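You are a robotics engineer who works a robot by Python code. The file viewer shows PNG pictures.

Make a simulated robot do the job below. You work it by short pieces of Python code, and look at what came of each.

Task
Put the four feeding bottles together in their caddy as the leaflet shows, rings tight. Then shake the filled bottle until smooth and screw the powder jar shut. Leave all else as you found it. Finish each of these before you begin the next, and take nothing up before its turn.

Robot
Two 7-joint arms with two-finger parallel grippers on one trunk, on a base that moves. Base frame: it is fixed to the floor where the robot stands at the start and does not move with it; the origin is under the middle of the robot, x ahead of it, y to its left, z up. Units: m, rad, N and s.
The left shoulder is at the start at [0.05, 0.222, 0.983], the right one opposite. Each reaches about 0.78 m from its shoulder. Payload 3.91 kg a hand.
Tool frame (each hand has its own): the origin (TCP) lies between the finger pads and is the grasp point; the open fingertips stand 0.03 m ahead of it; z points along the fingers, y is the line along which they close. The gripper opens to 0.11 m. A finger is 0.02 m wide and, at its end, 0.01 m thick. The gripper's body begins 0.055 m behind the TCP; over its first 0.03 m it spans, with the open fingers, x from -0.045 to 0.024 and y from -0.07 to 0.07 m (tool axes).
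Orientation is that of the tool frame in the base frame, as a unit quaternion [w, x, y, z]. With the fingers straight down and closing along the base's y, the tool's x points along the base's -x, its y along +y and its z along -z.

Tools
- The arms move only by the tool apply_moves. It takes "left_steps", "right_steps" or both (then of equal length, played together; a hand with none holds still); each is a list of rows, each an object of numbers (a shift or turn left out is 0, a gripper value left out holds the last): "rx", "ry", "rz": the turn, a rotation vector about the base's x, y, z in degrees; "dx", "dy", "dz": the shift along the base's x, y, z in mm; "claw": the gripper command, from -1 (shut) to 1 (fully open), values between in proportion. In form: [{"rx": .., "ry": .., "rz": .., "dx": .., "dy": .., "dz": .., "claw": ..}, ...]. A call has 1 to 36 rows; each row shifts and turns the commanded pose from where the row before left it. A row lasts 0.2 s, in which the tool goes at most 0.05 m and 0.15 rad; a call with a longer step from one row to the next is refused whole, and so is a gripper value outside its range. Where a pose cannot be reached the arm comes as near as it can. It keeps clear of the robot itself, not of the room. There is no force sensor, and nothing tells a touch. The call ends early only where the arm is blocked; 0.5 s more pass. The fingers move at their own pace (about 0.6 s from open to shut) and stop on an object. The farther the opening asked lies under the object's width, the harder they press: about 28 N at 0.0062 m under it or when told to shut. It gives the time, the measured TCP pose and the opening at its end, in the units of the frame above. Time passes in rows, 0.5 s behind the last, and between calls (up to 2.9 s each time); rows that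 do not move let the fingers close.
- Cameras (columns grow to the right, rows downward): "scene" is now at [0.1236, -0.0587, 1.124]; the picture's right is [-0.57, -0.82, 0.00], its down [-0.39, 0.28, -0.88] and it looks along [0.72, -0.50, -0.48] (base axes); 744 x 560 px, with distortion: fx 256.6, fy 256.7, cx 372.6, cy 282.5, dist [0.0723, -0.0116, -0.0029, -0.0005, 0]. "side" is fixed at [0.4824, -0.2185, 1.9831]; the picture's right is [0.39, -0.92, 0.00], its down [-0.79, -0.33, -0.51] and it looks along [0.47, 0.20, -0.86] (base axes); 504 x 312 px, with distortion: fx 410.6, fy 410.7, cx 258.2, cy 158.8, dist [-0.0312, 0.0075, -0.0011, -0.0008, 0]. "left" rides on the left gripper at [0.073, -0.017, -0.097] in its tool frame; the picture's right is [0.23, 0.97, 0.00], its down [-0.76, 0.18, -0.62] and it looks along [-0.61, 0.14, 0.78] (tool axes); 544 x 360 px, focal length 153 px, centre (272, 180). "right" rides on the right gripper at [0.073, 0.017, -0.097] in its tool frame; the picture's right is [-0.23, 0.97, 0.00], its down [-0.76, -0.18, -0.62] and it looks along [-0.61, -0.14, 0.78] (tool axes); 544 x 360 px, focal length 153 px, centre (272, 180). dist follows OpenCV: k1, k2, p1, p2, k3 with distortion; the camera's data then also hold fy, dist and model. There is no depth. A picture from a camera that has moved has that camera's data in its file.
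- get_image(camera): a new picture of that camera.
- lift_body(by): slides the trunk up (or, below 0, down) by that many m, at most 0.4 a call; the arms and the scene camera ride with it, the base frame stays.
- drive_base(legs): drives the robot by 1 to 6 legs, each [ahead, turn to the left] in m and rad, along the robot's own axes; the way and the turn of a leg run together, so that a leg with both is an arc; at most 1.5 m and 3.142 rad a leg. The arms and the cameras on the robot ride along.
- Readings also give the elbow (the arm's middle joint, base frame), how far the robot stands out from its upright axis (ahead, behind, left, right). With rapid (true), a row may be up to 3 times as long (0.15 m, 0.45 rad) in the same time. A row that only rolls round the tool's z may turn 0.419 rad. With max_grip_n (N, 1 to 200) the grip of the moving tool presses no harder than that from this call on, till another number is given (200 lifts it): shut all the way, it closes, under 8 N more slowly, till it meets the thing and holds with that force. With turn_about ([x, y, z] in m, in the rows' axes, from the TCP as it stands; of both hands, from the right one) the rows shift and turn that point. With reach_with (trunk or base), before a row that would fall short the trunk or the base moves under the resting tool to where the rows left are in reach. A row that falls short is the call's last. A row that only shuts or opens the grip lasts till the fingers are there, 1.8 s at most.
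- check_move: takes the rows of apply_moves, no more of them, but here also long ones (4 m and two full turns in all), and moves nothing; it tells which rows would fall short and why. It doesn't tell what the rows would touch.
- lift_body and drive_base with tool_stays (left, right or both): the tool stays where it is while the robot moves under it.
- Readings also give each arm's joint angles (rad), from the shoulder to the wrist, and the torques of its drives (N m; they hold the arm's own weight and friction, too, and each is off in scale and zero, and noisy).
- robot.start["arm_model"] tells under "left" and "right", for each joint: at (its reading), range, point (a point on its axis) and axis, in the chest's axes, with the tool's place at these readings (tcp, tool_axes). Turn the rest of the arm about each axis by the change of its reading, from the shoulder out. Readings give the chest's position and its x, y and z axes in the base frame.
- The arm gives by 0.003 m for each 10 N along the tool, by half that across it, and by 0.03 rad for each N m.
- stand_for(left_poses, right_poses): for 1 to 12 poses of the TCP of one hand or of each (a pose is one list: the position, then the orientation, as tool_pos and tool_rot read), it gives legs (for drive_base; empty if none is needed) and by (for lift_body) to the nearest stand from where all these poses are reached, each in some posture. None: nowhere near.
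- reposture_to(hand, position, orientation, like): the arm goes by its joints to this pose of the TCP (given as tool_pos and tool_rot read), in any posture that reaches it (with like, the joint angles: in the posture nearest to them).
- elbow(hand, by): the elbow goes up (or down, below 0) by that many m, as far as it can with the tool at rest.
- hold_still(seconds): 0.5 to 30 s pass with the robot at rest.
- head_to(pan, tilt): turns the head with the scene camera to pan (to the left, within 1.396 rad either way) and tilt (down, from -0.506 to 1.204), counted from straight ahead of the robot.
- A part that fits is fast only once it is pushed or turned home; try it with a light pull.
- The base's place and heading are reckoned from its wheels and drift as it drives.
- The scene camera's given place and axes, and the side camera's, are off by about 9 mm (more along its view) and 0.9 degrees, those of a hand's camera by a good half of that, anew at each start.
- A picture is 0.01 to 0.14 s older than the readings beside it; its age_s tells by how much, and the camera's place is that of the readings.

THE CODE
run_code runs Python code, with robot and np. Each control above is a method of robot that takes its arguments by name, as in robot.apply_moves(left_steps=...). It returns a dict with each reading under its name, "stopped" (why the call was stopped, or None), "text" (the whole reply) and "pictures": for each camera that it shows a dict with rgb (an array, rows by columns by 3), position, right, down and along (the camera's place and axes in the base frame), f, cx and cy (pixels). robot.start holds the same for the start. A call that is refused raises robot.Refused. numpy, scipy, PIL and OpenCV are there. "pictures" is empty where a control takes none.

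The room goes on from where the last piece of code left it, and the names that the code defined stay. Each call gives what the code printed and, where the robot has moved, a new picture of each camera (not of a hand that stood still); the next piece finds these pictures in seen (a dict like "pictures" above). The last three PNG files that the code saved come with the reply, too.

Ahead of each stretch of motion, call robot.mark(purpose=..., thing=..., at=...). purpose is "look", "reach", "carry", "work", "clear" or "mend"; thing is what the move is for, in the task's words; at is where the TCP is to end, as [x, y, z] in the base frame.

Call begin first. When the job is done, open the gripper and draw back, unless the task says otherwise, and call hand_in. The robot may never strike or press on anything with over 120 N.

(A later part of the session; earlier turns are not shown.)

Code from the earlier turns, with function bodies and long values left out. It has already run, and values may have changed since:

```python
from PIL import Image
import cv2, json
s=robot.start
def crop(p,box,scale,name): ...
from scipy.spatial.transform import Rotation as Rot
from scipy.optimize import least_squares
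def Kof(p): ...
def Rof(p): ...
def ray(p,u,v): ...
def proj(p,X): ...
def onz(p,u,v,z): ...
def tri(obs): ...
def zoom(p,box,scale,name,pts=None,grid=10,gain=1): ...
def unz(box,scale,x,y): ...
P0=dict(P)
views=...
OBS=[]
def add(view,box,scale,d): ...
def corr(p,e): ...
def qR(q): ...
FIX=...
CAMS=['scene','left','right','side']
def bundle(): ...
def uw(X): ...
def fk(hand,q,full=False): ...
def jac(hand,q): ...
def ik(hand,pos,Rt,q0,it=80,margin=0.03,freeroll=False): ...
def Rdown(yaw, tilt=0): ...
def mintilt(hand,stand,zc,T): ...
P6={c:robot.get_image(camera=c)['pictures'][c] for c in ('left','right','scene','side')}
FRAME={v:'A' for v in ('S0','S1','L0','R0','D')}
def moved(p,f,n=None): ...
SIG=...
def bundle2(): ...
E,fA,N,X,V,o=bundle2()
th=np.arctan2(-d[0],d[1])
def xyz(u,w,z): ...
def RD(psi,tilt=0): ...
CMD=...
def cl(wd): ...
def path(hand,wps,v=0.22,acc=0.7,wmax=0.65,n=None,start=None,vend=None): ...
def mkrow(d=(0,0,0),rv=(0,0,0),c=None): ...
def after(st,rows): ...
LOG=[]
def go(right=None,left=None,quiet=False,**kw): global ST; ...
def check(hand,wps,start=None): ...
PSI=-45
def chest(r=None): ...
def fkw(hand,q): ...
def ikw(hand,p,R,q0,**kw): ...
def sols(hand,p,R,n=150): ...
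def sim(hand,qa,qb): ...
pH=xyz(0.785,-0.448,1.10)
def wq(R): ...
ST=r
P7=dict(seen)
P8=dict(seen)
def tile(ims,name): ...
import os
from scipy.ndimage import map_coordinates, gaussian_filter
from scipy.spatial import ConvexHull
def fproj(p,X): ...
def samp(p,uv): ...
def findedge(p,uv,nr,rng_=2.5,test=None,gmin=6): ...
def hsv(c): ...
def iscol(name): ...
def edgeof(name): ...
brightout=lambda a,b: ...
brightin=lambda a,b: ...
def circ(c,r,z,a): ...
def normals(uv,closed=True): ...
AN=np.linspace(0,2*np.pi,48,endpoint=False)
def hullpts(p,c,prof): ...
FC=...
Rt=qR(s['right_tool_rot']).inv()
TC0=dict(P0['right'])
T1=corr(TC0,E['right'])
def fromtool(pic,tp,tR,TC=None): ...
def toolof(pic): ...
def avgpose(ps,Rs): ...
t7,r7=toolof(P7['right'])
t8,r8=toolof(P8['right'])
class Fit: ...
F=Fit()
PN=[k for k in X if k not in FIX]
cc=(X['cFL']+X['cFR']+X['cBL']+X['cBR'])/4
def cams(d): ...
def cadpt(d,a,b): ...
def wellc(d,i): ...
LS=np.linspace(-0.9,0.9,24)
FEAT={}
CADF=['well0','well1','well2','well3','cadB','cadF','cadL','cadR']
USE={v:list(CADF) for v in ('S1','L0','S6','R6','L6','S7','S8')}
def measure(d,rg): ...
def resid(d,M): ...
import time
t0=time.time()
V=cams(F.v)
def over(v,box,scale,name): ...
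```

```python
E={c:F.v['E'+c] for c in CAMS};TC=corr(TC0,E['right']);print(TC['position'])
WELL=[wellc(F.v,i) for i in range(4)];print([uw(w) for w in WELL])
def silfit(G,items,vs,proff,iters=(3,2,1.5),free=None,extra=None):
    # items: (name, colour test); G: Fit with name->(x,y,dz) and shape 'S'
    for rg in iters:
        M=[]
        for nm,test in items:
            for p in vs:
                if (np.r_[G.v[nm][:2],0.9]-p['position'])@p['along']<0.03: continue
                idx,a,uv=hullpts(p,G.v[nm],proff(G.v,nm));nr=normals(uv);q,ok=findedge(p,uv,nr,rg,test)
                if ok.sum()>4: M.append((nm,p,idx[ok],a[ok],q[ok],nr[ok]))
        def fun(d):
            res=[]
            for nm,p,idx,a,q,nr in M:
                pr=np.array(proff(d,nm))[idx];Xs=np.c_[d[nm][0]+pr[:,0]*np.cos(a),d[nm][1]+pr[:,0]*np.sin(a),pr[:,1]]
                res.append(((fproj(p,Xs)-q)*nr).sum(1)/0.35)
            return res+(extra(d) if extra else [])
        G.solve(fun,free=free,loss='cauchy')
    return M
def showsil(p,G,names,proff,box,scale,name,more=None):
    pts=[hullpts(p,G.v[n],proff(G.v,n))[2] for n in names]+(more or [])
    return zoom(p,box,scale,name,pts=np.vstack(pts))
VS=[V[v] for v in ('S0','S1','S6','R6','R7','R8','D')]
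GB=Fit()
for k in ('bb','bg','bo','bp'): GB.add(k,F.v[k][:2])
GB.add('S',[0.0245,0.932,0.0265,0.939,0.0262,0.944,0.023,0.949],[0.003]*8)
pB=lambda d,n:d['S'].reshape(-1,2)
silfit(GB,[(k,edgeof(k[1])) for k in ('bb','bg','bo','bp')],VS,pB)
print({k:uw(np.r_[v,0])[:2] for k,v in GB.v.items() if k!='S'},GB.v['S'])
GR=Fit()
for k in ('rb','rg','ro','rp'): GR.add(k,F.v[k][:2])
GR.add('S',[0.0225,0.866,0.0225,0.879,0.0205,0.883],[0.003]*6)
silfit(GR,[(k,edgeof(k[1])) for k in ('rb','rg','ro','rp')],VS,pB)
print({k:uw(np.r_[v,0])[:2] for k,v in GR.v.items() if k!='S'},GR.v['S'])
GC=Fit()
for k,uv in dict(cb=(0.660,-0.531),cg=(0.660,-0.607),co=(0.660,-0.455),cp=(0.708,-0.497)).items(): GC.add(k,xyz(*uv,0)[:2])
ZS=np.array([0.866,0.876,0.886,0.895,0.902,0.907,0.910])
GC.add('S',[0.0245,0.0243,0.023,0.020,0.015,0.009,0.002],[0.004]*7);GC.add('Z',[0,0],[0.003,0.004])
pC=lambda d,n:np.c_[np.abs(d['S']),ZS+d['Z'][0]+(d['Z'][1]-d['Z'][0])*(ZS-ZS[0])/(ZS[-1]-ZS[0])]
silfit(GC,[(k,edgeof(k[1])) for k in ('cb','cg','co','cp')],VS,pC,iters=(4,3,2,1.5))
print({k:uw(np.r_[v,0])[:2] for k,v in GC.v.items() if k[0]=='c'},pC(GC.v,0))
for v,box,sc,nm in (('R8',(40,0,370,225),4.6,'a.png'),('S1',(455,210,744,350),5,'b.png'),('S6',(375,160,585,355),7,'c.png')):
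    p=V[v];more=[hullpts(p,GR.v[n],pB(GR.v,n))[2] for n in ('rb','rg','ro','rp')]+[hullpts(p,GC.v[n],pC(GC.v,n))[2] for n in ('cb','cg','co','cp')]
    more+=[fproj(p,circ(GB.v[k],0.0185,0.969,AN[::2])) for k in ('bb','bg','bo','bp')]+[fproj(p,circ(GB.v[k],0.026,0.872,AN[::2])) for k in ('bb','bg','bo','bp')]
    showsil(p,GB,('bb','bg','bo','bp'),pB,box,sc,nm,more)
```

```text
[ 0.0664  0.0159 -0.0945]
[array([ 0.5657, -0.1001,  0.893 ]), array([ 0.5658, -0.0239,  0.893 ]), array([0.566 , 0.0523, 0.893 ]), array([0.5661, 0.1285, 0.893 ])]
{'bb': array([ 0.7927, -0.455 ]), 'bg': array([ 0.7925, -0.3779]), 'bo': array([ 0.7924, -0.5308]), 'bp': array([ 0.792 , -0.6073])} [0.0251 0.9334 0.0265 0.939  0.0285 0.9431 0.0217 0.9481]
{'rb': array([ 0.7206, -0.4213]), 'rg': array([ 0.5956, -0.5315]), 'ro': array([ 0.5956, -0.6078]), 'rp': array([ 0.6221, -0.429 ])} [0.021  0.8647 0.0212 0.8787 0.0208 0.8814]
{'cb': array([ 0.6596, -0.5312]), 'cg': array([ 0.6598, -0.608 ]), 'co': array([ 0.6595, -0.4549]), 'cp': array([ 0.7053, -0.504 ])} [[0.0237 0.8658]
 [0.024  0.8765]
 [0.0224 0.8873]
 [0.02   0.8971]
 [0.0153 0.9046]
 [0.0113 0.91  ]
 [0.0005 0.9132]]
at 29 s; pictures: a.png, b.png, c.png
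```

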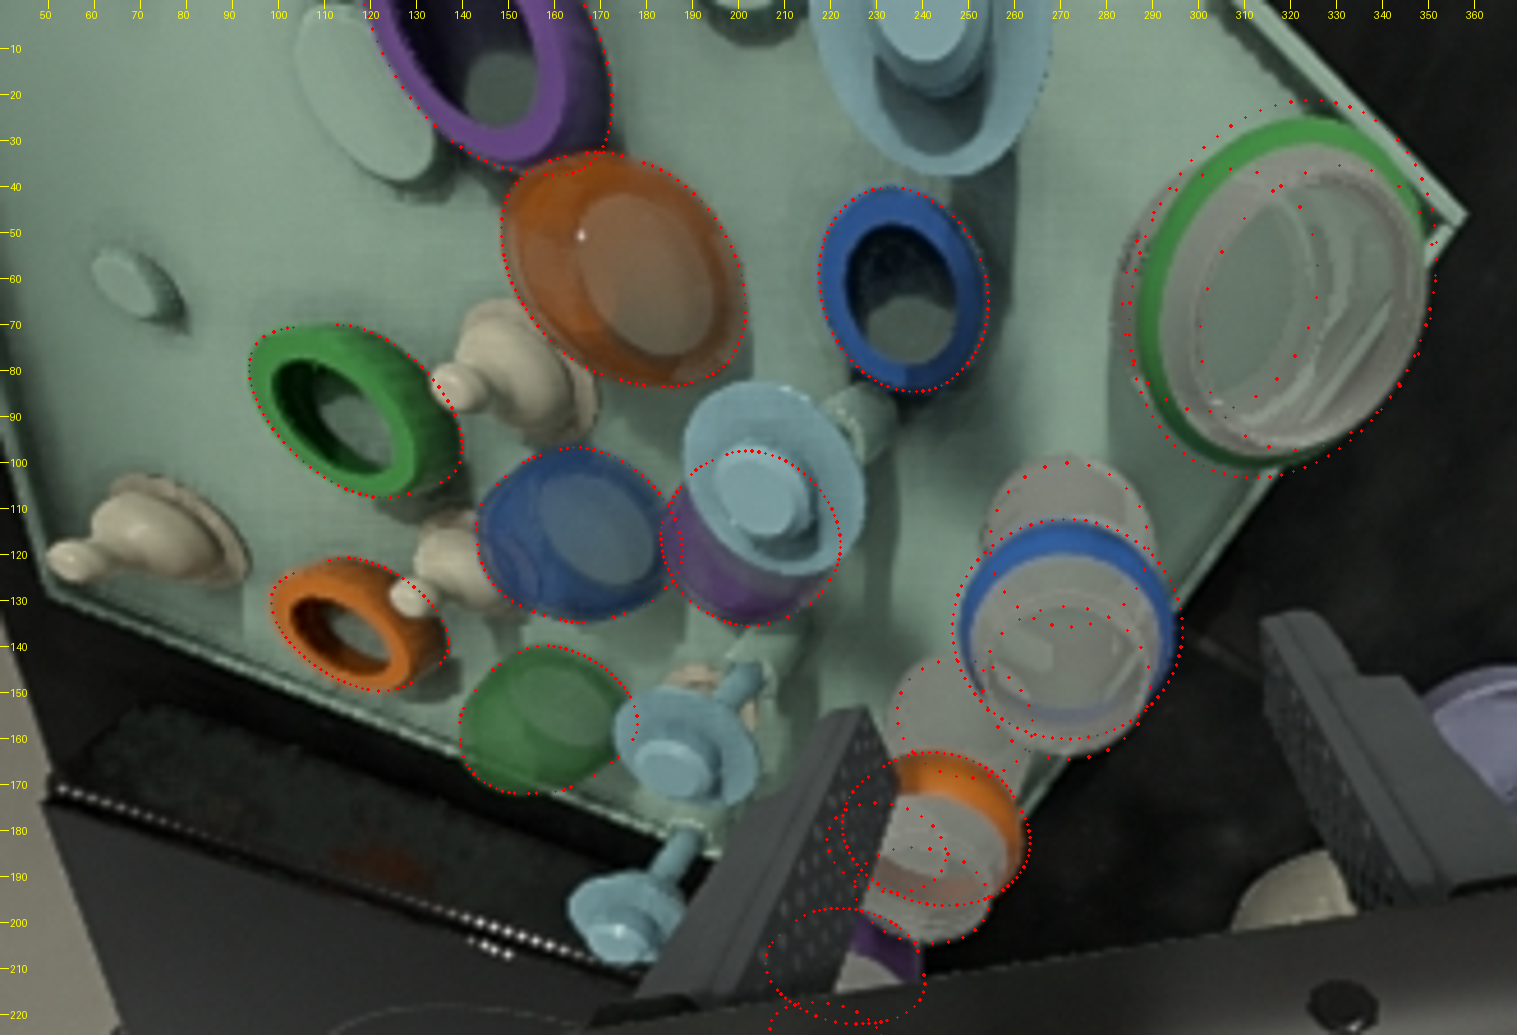

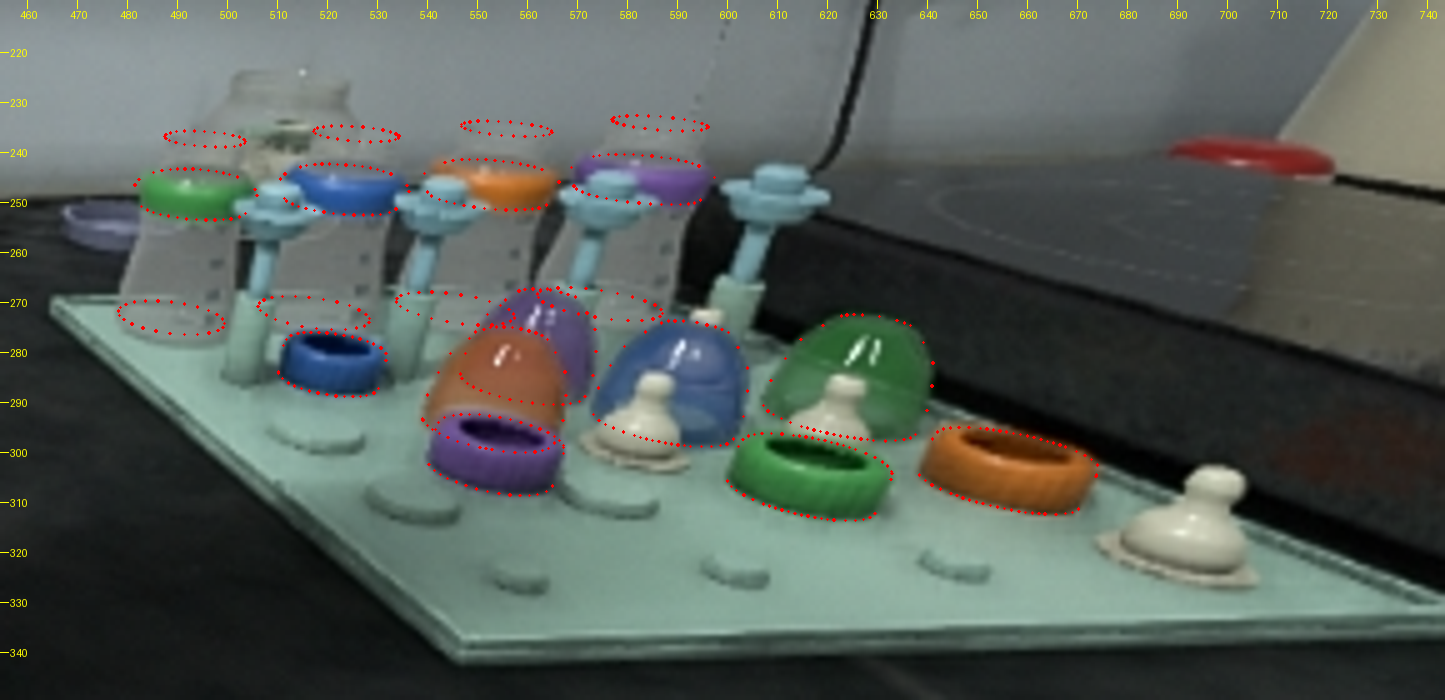

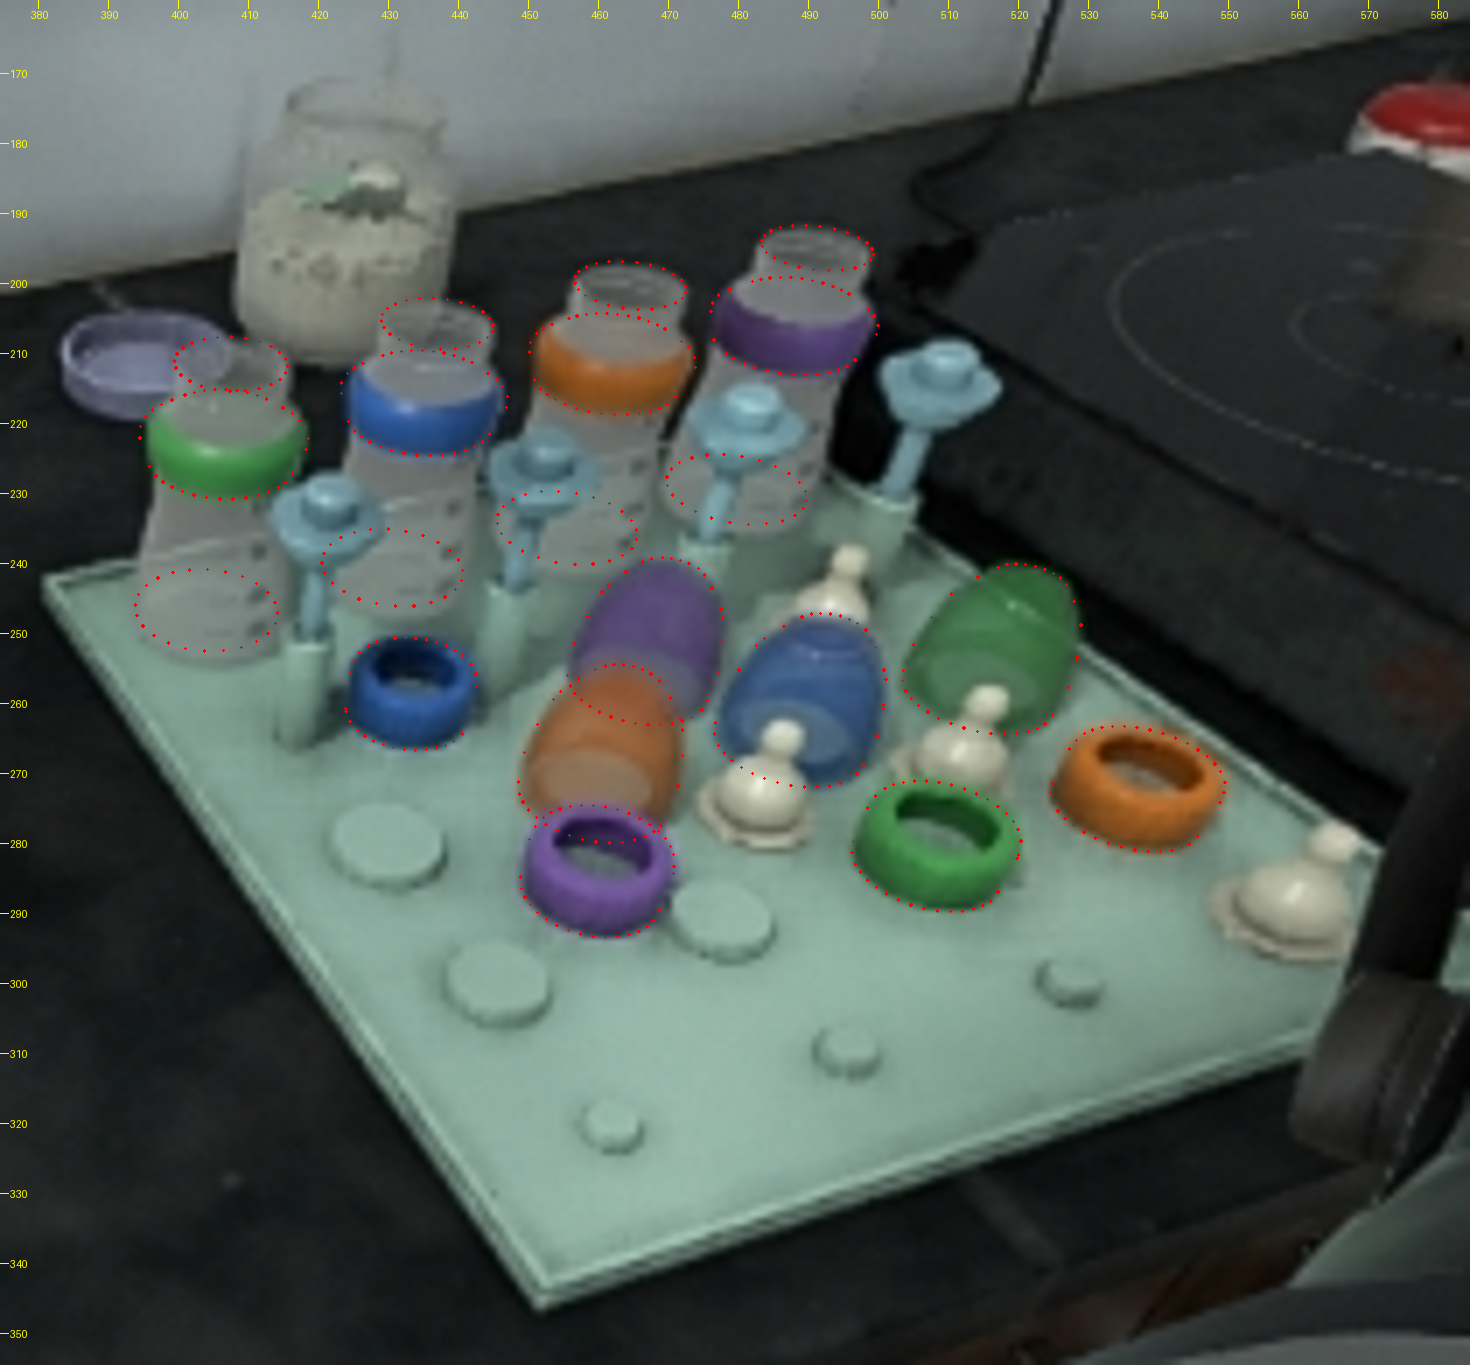

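```python
GB=Fit()
for i,k in enumerate(('bg','bb','bo','bp')): GB.add(k,xyz(0.7915,-0.378-0.0763*i,0)[:2])
GB.add('S',[0.0248,0.933,0.026,0.938,0.026,0.942,0.0245,0.946],[0.0007,0.002]*4)
silfit(GB,[(k,edgeof(k[1])) for k in ('bb','bg','bo','bp')],VS,pB,iters=(1.5,1.2,1.2))
print({k:uw(np.r_[v,0])[:2] for k,v in GB.v.items() if k!='S'},GB.v['S'])
COLLAR=GB.v['S'].reshape(-1,2);RING=GR.v['S'].reshape(-1,2);CAP=pC(GC.v,0)
def handcam(pic=None):
    pic=pic or robot.get_image(camera='right')['pictures']['right']
    _,R1=toolof(pic);R=Rot.concatenate([R1,qR(ST['right_tool_rot'])]).mean()
    p=fromtool(pic,CMD['right'][0],R,TC);p['tp']=CMD['right'][0].copy();p['tR']=R;return p
def locate(vs,c0,prof,test,iters=(3,2,1.5),fz=False):
    G=Fit();G.add('o',np.array(c0)[:2]);G.add('dz',[0],[0.003] if fz else [1e-5])
    pf=lambda d,n:np.array(prof)+[0,d['dz'][0]]
    M=silfit(G,[('o',test)],vs,pf,iters=iters)
    pts=[hullpts(p,G.v['o'],pf(G.v,0))[2] for p in vs]
    return np.r_[G.v['o'],G.v['dz']],pts,[len(m[2]) for m in M]
def show(p,pts,name,pad=25,size=900,gain=1.2):
    pts=np.vstack(pts);a=np.floor(pts.min(0)-pad).astype(int);b=np.ceil(pts.max(0)+pad).astype(int)
    return zoom(p,(int(a[0]),int(a[1]),int(b[0]),int(b[1])),max(1,int(size/max(b-a))),name,pts=pts,gain=gain)
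H=handcam(P8['right'])
c,pts,n=locate([H],GB.v['bb'],COLLAR,edgeof('b'),iters=(2,1.5));print(uw(c),n)
show(H,pts+[fproj(H,circ(c,0.018,0.9685,AN))],'a.png')
```

```text
{'bg': array([ 0.7922, -0.3783]), 'bb': array([ 0.7923, -0.4547]), 'bo': array([ 0.7922, -0.5307]), 'bp': array([ 0.792 , -0.6072])} [0.025  0.9334 0.026  0.938  0.0288 0.9426 0.0244 0.9431]
[ 0.7916 -0.4563 -0.    ] [33]
at 29 s; pictures: a.png
```

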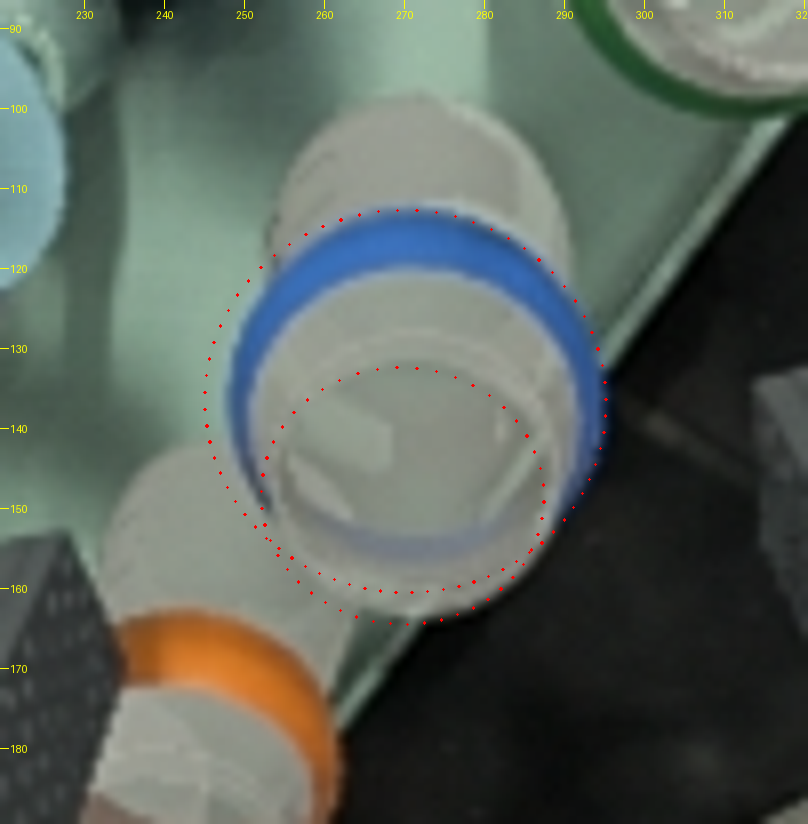

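```python
COLLAR=np.array([[0.025,0.9334],[0.0268,0.939],[0.0266,0.943],[0.0245,0.9475]])
for p in (H,V['R8'],V['R7'],V['S8']):
    for k in ('bb','bg'):
        c,pts,n=locate([p],GB.v[k],COLLAR,edgeof(k[1]),iters=(2,1.5));print(k,uw(c),n)
c,pts,n=locate([H],GB.v['bb'],COLLAR,edgeof('b'),iters=(2,1.5));c2,pts2,n=locate([H],GB.v['bg'],COLLAR,edgeof('g'),iters=(2,1.5))
show(H,pts+pts2+[fproj(H,circ(cc_,r_,z_,AN)) for cc_ in (c,c2) for r_,z_ in ((0.018,0.9685),(0.0245,0.9475))],'a.png',size=1300)
print(H['position']-V['R8']['position'])
```

```text
bb [ 0.7925 -0.4549  0.    ] [46]
bg [ 0.7924 -0.3778  0.    ] [53]
bb [ 0.7926 -0.455   0.    ] [46]
bg [ 0.7925 -0.378   0.    ] [53]
bb [ 0.7927 -0.4553  0.    ] [46]
bg [ 0.7925 -0.3781  0.    ] [53]
bb [ 0.7915 -0.4547  0.    ] [21]
bg [ 0.7914 -0.3786  0.    ] [21]
[-0.0002  0.      0.0001]
at 29 s; pictures: a.png
```

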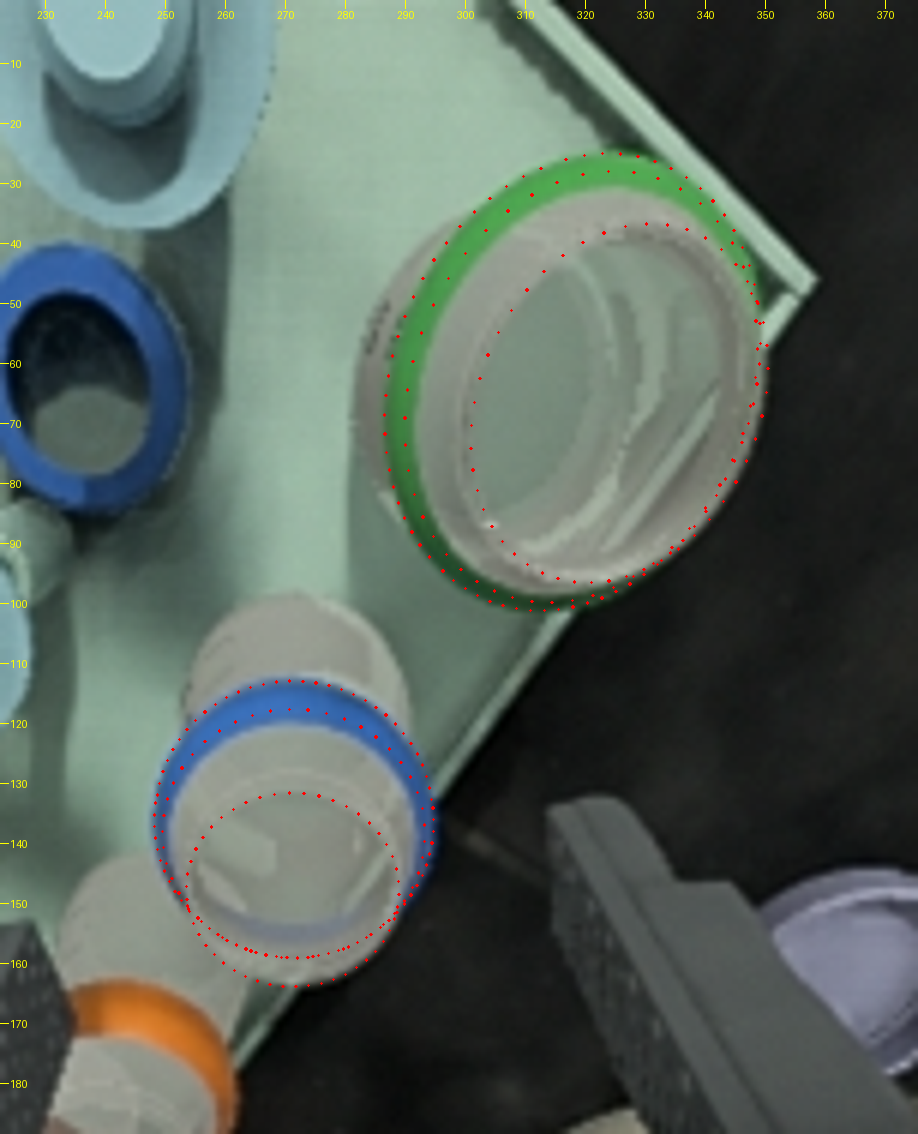

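```python
COLLAR=np.array([[0.025,0.9334],[0.0268,0.939],[0.0266,0.943],[0.0232,0.9475]])
ZB=0.950
pg=np.r_[c[:2],ZB]
rows=path('right',[dict(p=np.r_[c[:2],0.985],b=0.01),dict(p=pg)],v=0.12)+[mkrow(c=-1)]
r=go(rows)
H=handcam()
c1,pts,n=locate([H],c,COLLAR,edgeof('b'),iters=(2,1.5));print(uw(c1),uw(c1-pg),n)
show(H,pts,'a.png',pad=50)
```

```text
right t 31.1 uwz [ 0.792  -0.4544  0.9495] err mm [-0.5  0.4 -0.5] deg [ 0.01  0.26 -0.28] width 0.0496 q [1.751, 1.278, -1.871, 1.124, -1.468, 1.484, -2.145] tau [9.78, -1.63, 5.31, -0.71, 0.04, 0.07, -0.03] chest z 1.1512
[ 0.7919 -0.4543  0.    ] [-0.0005  0.0005 -0.95  ] [45]
at 31 s; pictures: scene, right, side, a.png
```

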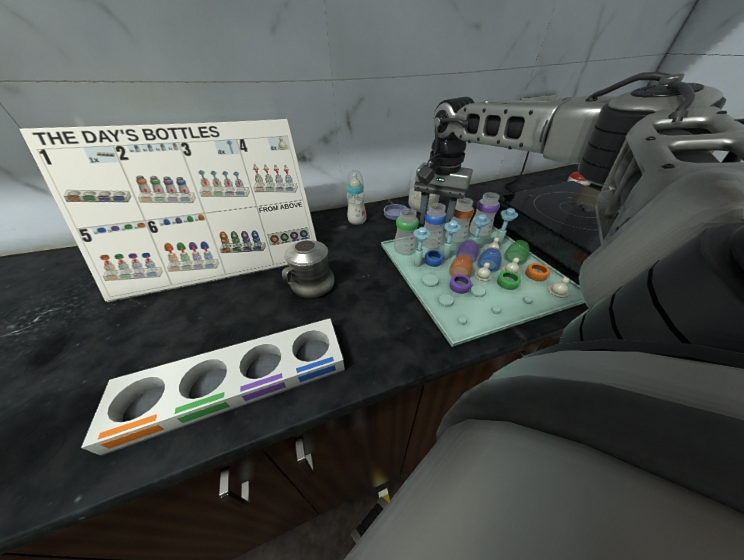

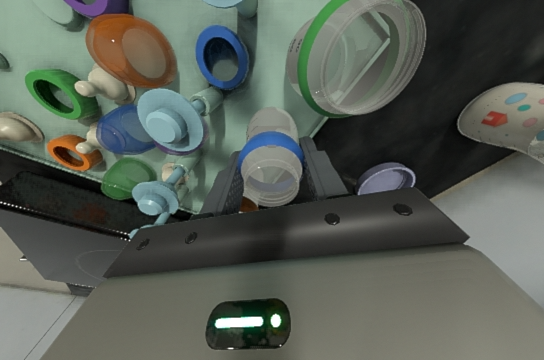

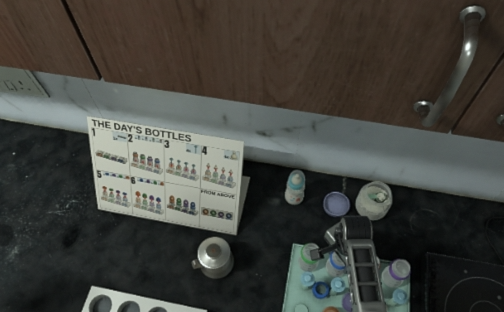

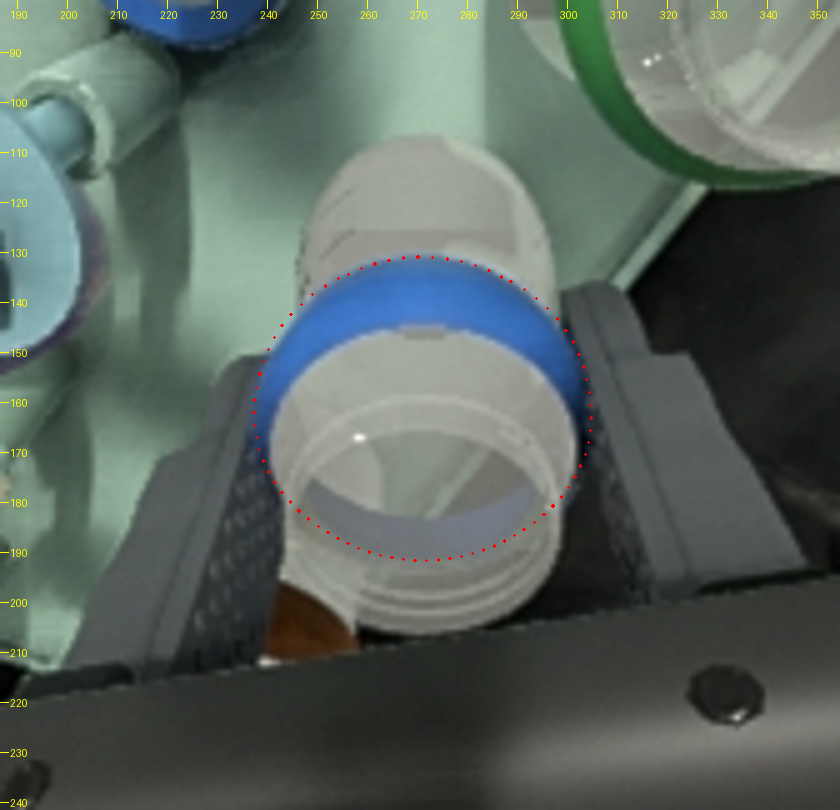

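```python
HB0=H
def carry(top,dest,zh,over=None,b=0.035,R=None,c=None,ba=0.05):
    p0=CMD['right'][0];d=dest[:2]-p0[:2];d/=np.linalg.norm(d)
    w=[dict(p=np.r_[p0[:2],top],b=b),dict(p=np.r_[dest[:2],over or top],b=ba),dict(p=np.r_[dest[:2],zh])]
    if R is not None: w[1]['R']=R
    if c is not None: w[1]['c']=c
    return path('right',w)
robot.mark(purpose='carry',thing='blue feeding bottle',at=np.r_[WELL[0][:2],0.95].tolist())
rows=carry(1.075,WELL[0],0.992,over=1.06)
print(len(rows));r=go(rows)
def caddyfit(p,wells=(0,1,2,3),edges=('cadB','cadF','cadL','cadR'),free=(1,1,1,1),mask=None):
    G=Fit();G.add('cad',F.v['cad'],[0.02 if free[0] else 1e-5,0.02 if free[1] else 1e-5,0.02 if free[2] else 1e-5,0.003 if free[3] else 1e-5]);G.add('cadS',F.v['cadS'])
    ks=['well%d'%i for i in wells]+list(edges)
    for rg in (4,2.5,1.5):
        M=[]
        for k in ks:
            fn,closed,test=FEAT[k];X3=fn(G.v)
            if ((X3-p['position'])@p['along']).min()<0.02: continue
            uv=fproj(p,X3);nr=normals(uv,closed);q,ok=findedge(p,uv,nr,rg,test,gmin=12)
            if mask is not None: ok&=mask(uv)
            if ok.sum()>3: M.append((k,q[ok],nr[ok],ok))
        G.solve(lambda d:[((fproj(p,FEAT[k][0](d)[ok])-q)*nr).sum(1)/0.3 for k,q,nr,ok in M],free=['cad'],loss='cauchy')
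    return G.v,[q for k,q,nr,ok in M],[fproj(p,FEAT[m[0]][0](G.v)) for m in M]
def freeview(uv): # outside the gripper in the right hand's picture
    return (uv[:,1]<125)|((uv[:,1]<190)&((uv[:,0]<170)|(uv[:,0]>380)))
H=handcam();S=corr(robot.get_image(camera='scene')['pictures']['scene'],E['scene'])
d,qs,pts=caddyfit(H,mask=freeview);print(uw(wellc(d,0)),uw(WELL[0]),d['cad'])
dz=CMD['right'][0][2]-ZB
c1,pt,n=locate([H],CMD['right'][0],COLLAR+[0,dz],edgeof('b'),iters=(2,1.5));print(uw(c1),n)
zoom(H,(170,0,420,215),5,'a.png',pts=np.vstack(pts+pt+[fproj(H,circ(c1,0.0262,0.872+dz,AN))]))
zoom(S,(250,200,390,390),6,'b.png',pts=np.vstack([fproj(S,circ(c1,0.0262,0.872+dz,AN)),fproj(S,circ(WELL[0],0.0293,0.893,AN))]))
```

```text
15
right t 34.6 uwz [ 0.5636 -0.0967  0.9925] err mm [-2.2  3.4  0.5] deg [0.05 0.1  0.19] width 0.0497 q [1.918, 0.806, -1.836, 2.166, -1.377, 1.431, -0.672] tau [10.55, -0.01, 5.48, -1.06, 0.05, 0.04, -0.06] chest z 1.1501
[ 0.568  -0.1032  0.8902] [ 0.5657 -0.1001  0.893 ] [0.5548 0.1249 0.1986 0.8902]
[ 0.5655 -0.0994  0.    ] [42]
at 35 s; pictures: scene, right, side, a.png, b.png
```

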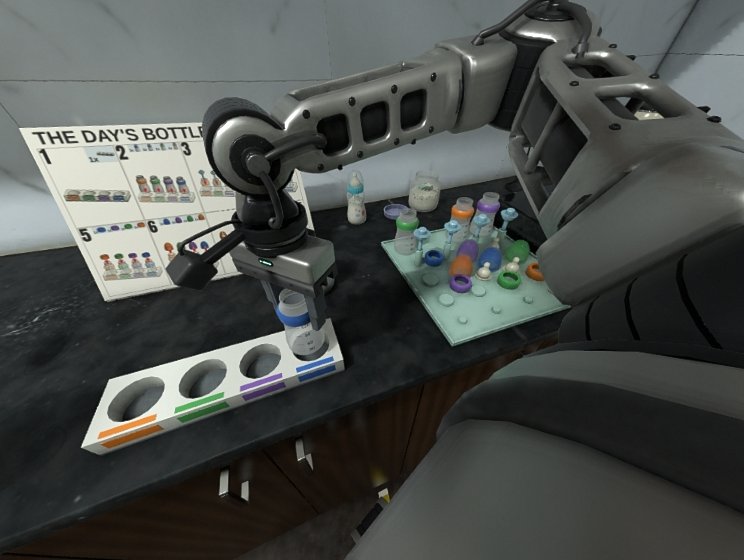

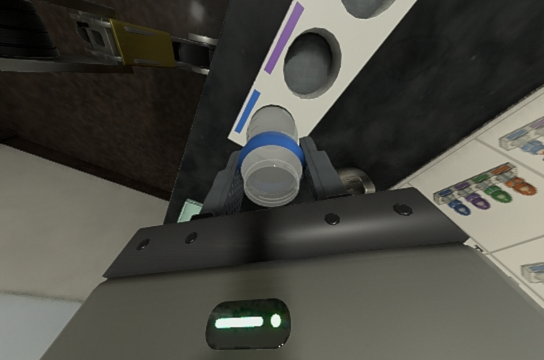

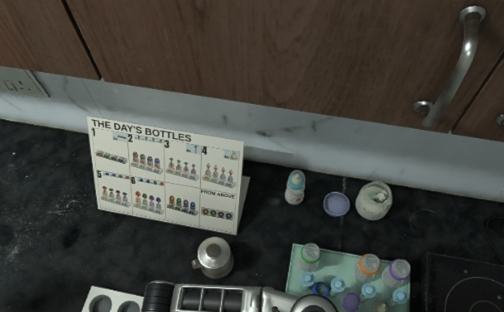

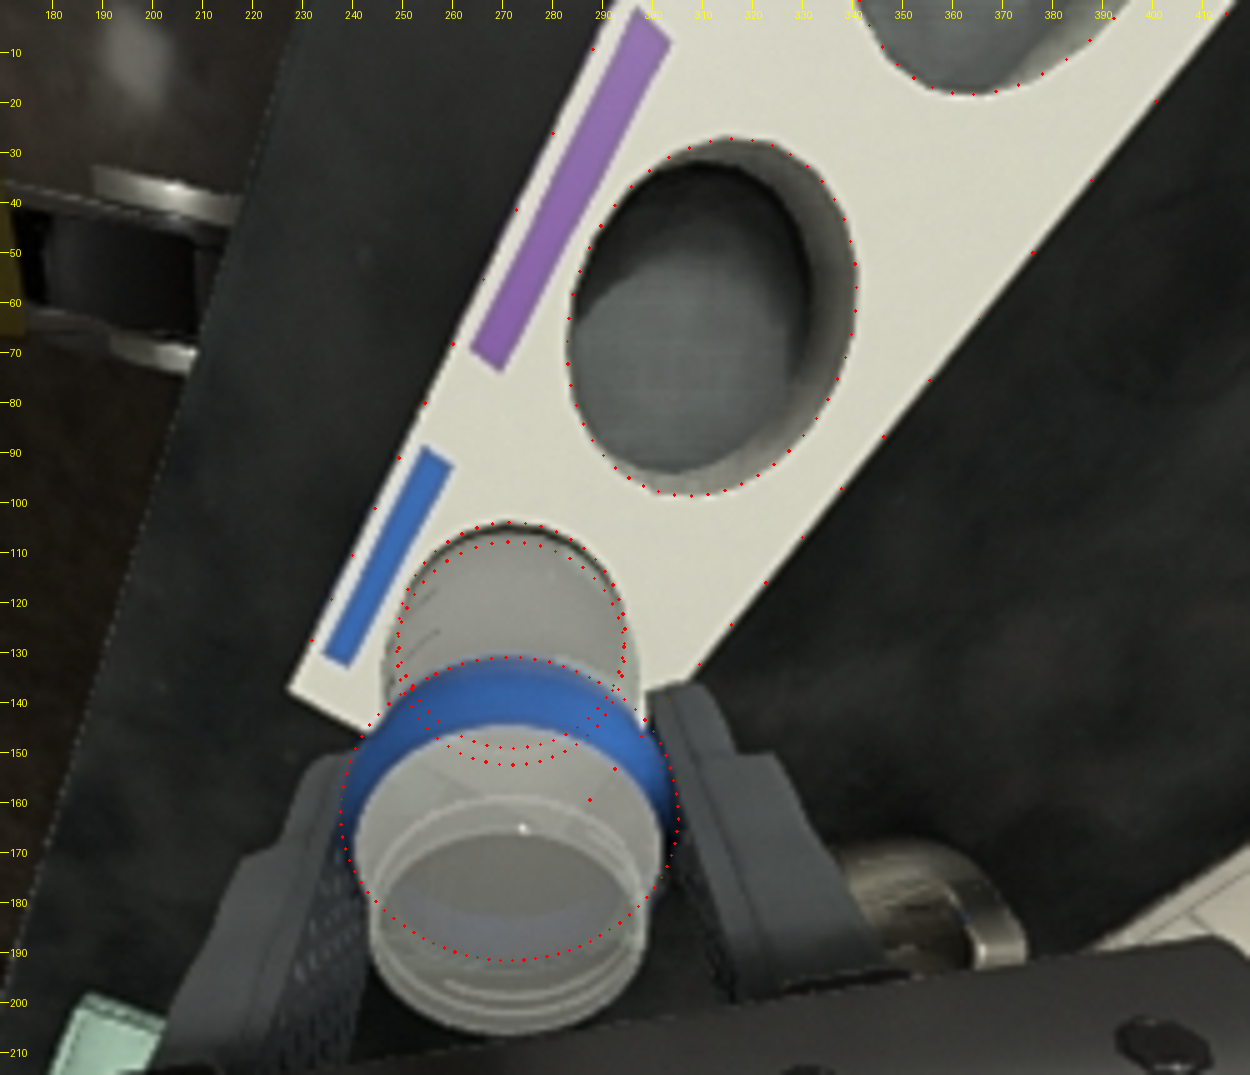

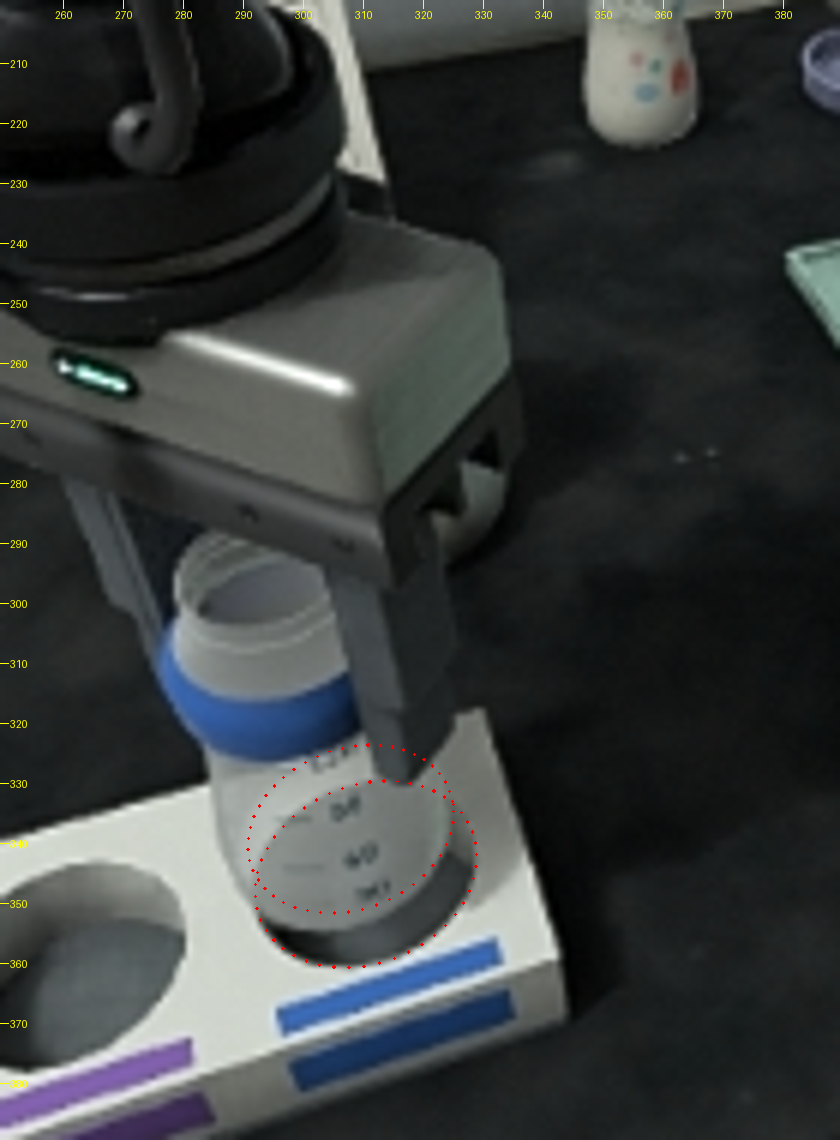

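```python
HW0=H
w1=wellc(d,1)
G=Fit();G.add('z',[0.863]);
for rg in (4,2):
    uv=fproj(H,circ(w1,0.0293,G.v['z'][0],AN));nr=normals(uv);q,ok=findedge(H,uv,nr,rg,brightout);ok&=(uv[:,0]>308)
    G.solve(lambda e:[((fproj(H,circ(w1,0.0293,e['z'][0],AN))[ok]-q[ok])*nr[ok]).sum(1)/0.3])
print('floor',G.v,'depth',d['cad'][3]-G.v['z'][0])
d2,_,_=caddyfit(H,mask=freeview,free=(1,1,1,0));print(uw(wellc(d2,0)))
print(uw(toolof(seen['right'])[0]-CMD['right'][0]))
CP,CR=chest();print(uw(fkw('right',ST['right_joint angles'])[0]))
for l in LOG:
    if l[0]=='right': print(uw(np.array(l[9])+CR@fk('right',l[7])[0]-l[2]),uw(l[4]-l[2]))
d3,_,_=caddyfit(S,wells=(1,2,3),free=(1,1,1,1));print(d3['cad'],F.v['cad'])
```

```text
floor {'z': array([0.8626])} depth 0.027642984688221017
[ 0.5677 -0.1036  0.893 ]
[-0.0022  0.0027  0.003 ]
[ 0.5642 -0.0975  0.9936]
[-0.0011 -0.0003 -0.0004] [ 0.0002 -0.0005 -0.0007]
[-0.0013 -0.0002 -0.0003] [-0.0005  0.0004 -0.0005]
[-0.0015  0.0026  0.0016] [-0.0022  0.0034  0.0005]
[0.5517 0.1277 0.2006 0.8931] [0.5517 0.1274 0.2004 0.893 ]
at 35 s; pictures: none, as the robot has not moved
```

```python
p=CMD['right'][0]+xyz(0.0023,-0.0037,-0.011)
r=go(path('right',[dict(p=p)],v=0.05))
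H=handcam()
d,qs,pts=caddyfit(H,mask=freeview);print(uw(wellc(d,0)),d['cad'])
dz=CMD['right'][0][2]-ZB
c1,pt,n=locate([H],CMD['right'][0],COLLAR+[0,dz],edgeof('b'),iters=(2,1.5));print(uw(c1),n)
print(uw(toolof(robot.get_image(camera='right')['pictures']['right'])[0]-CMD['right'][0]))
```

```text
right t 35.4 uwz [ 0.5677 -0.1023  0.9819] err mm [-0.3  1.5  0.9] deg [0.05 0.1  0.19] width 0.0497 q [1.892, 0.827, -1.854, 2.168, -1.414, 1.415, -0.688] tau [10.84, -0.15, 5.4, -1.24, 0.08, 0.1, -0.05] chest z 1.1501
[ 0.5661 -0.1015  0.8917] [0.5522 0.1261 0.2016 0.8917]
[ 0.5678 -0.1031  0.    ] [42]
[-0.0006  0.0009  0.0029]
at 35 s; pictures: scene, right, side
```

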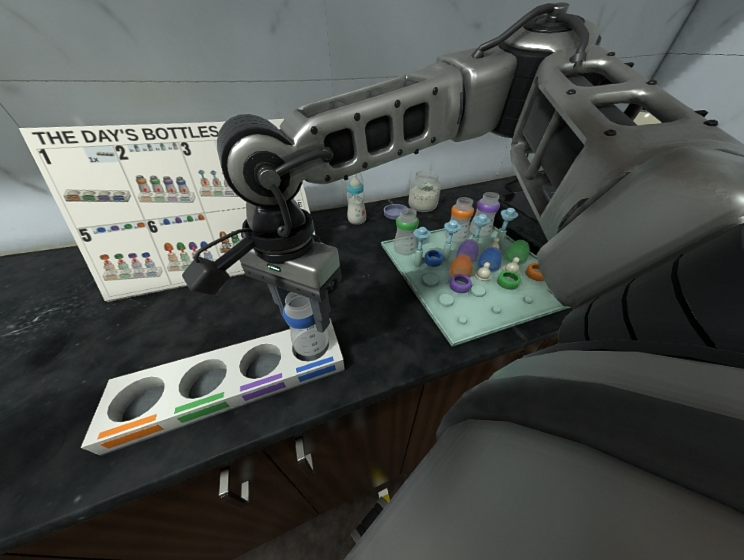

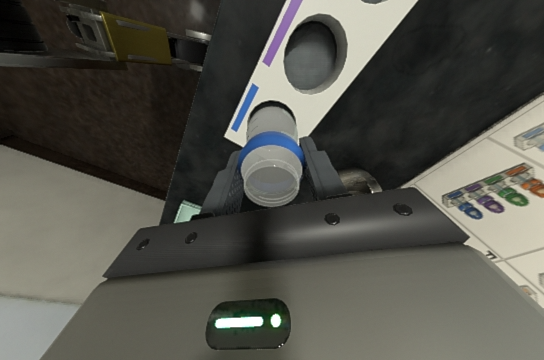

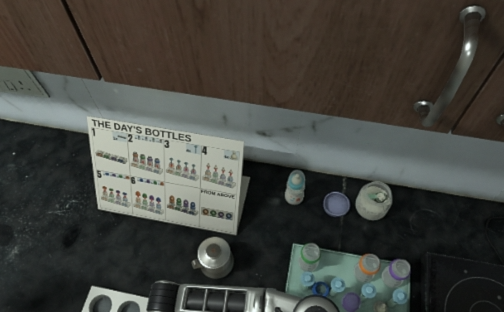

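```python
pw=xyz(0.5662,-0.1014,0.978)
r=go(path('right',[dict(p=pw,b=0.002),dict(p=np.r_[pw[:2],0.947])],v=0.06))
H=handcam()
d,qs,pts=caddyfit(H,mask=freeview);print(uw(wellc(d,0)),d['cad'])
dz=CMD['right'][0][2]-ZB
c1,pt,n=locate([H],CMD['right'][0],COLLAR+[0,dz],edgeof('b'),iters=(2,1.5),fz=True);print(uw(c1),n)
zoom(H,(170,0,420,215),5,'a.png',pts=np.vstack(pts+pt))
```

```text
right t 36.5 uwz [ 0.5674 -0.1007  0.9483] err mm [1.2 0.7 1.3] deg [-0.1   0.05  0.19] width 0.0497 q [1.817, 0.812, -1.894, 2.169, -1.508, 1.36, -0.661] tau [8.75, -1.07, 4.03, -0.2, -0.11, -0.27, 0.06] chest z 1.1503
[ 0.5657 -0.1009  0.891 ] [0.552  0.1267 0.1988 0.891 ]
[ 0.5659 -0.1006  0.0006] [42]
at 37 s; pictures: scene, right, side, a.png
```

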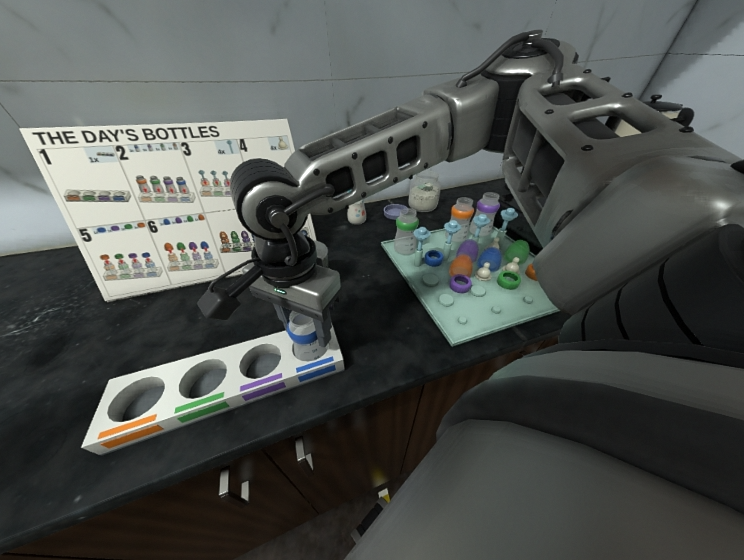

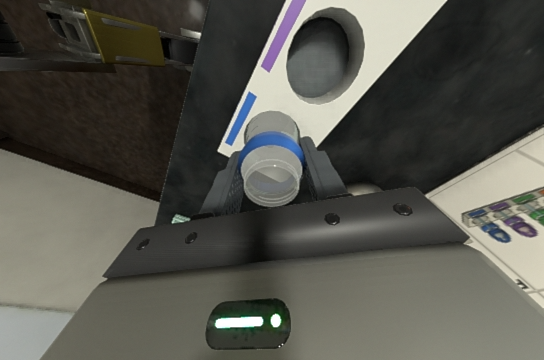

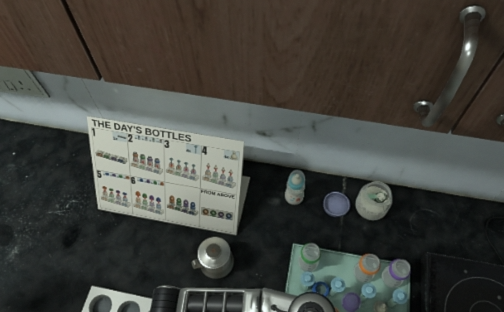

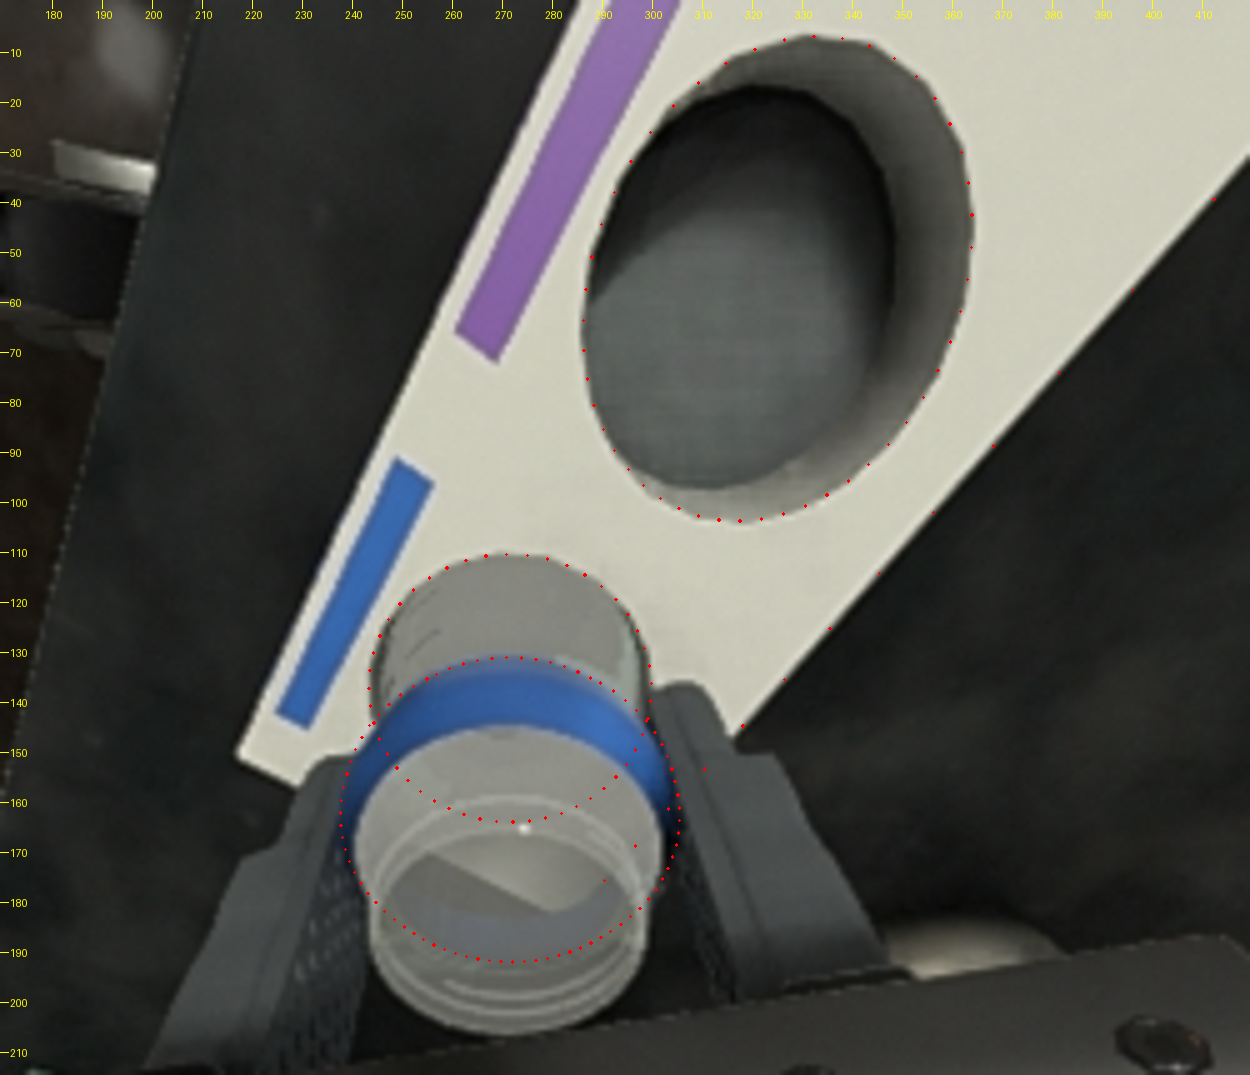

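```python
robot.mark(purpose='work',thing='blue feeding bottle',at=np.r_[pw[:2],0.948].tolist())
r=go([mkrow((0,0,-0.003))])
H=handcam()
d,qs,pts=caddyfit(H,mask=freeview);print(uw(wellc(d,0)),d['cad'])
dz=CMD['right'][0][2]-ZB
c1,pt,n=locate([H],CMD['right'][0],COLLAR+[0,dz],edgeof('b'),iters=(2,1.5),fz=True);print(uw(c1),n)
def force(tau0,tau1,q,hand='right'):
    _,_,J,_=jac(hand,q);return uw(CR@np.linalg.lstsq(J.T,np.array(tau1)-np.array(tau0),rcond=None)[0][:3])
print(force(LOG[-3][8],LOG[-1][8],LOG[-1][7]),force(LOG[-3][8],LOG[-2][8],LOG[-1][7]))
```

```text
right t 36.9 uwz [ 0.5674 -0.1006  0.9482] err mm [1.2 0.8 4.2] deg [-0.1   0.05  0.19] width 0.0497 q [1.815, 0.81, -1.894, 2.168, -1.51, 1.36, -0.661] tau [6.58, -1.35, 2.27, -0.58, -0.2, -0.53, 0.0] chest z 1.1507
[ 0.5658 -0.1009  0.888 ] [0.5521 0.1267 0.1989 0.888 ]
[ 0.566  -0.1006  0.0003] [42]
[ -1.9306   3.3325 -15.4515] [-3.7744  1.4968 -7.6298]
at 37 s; pictures: scene, side
```

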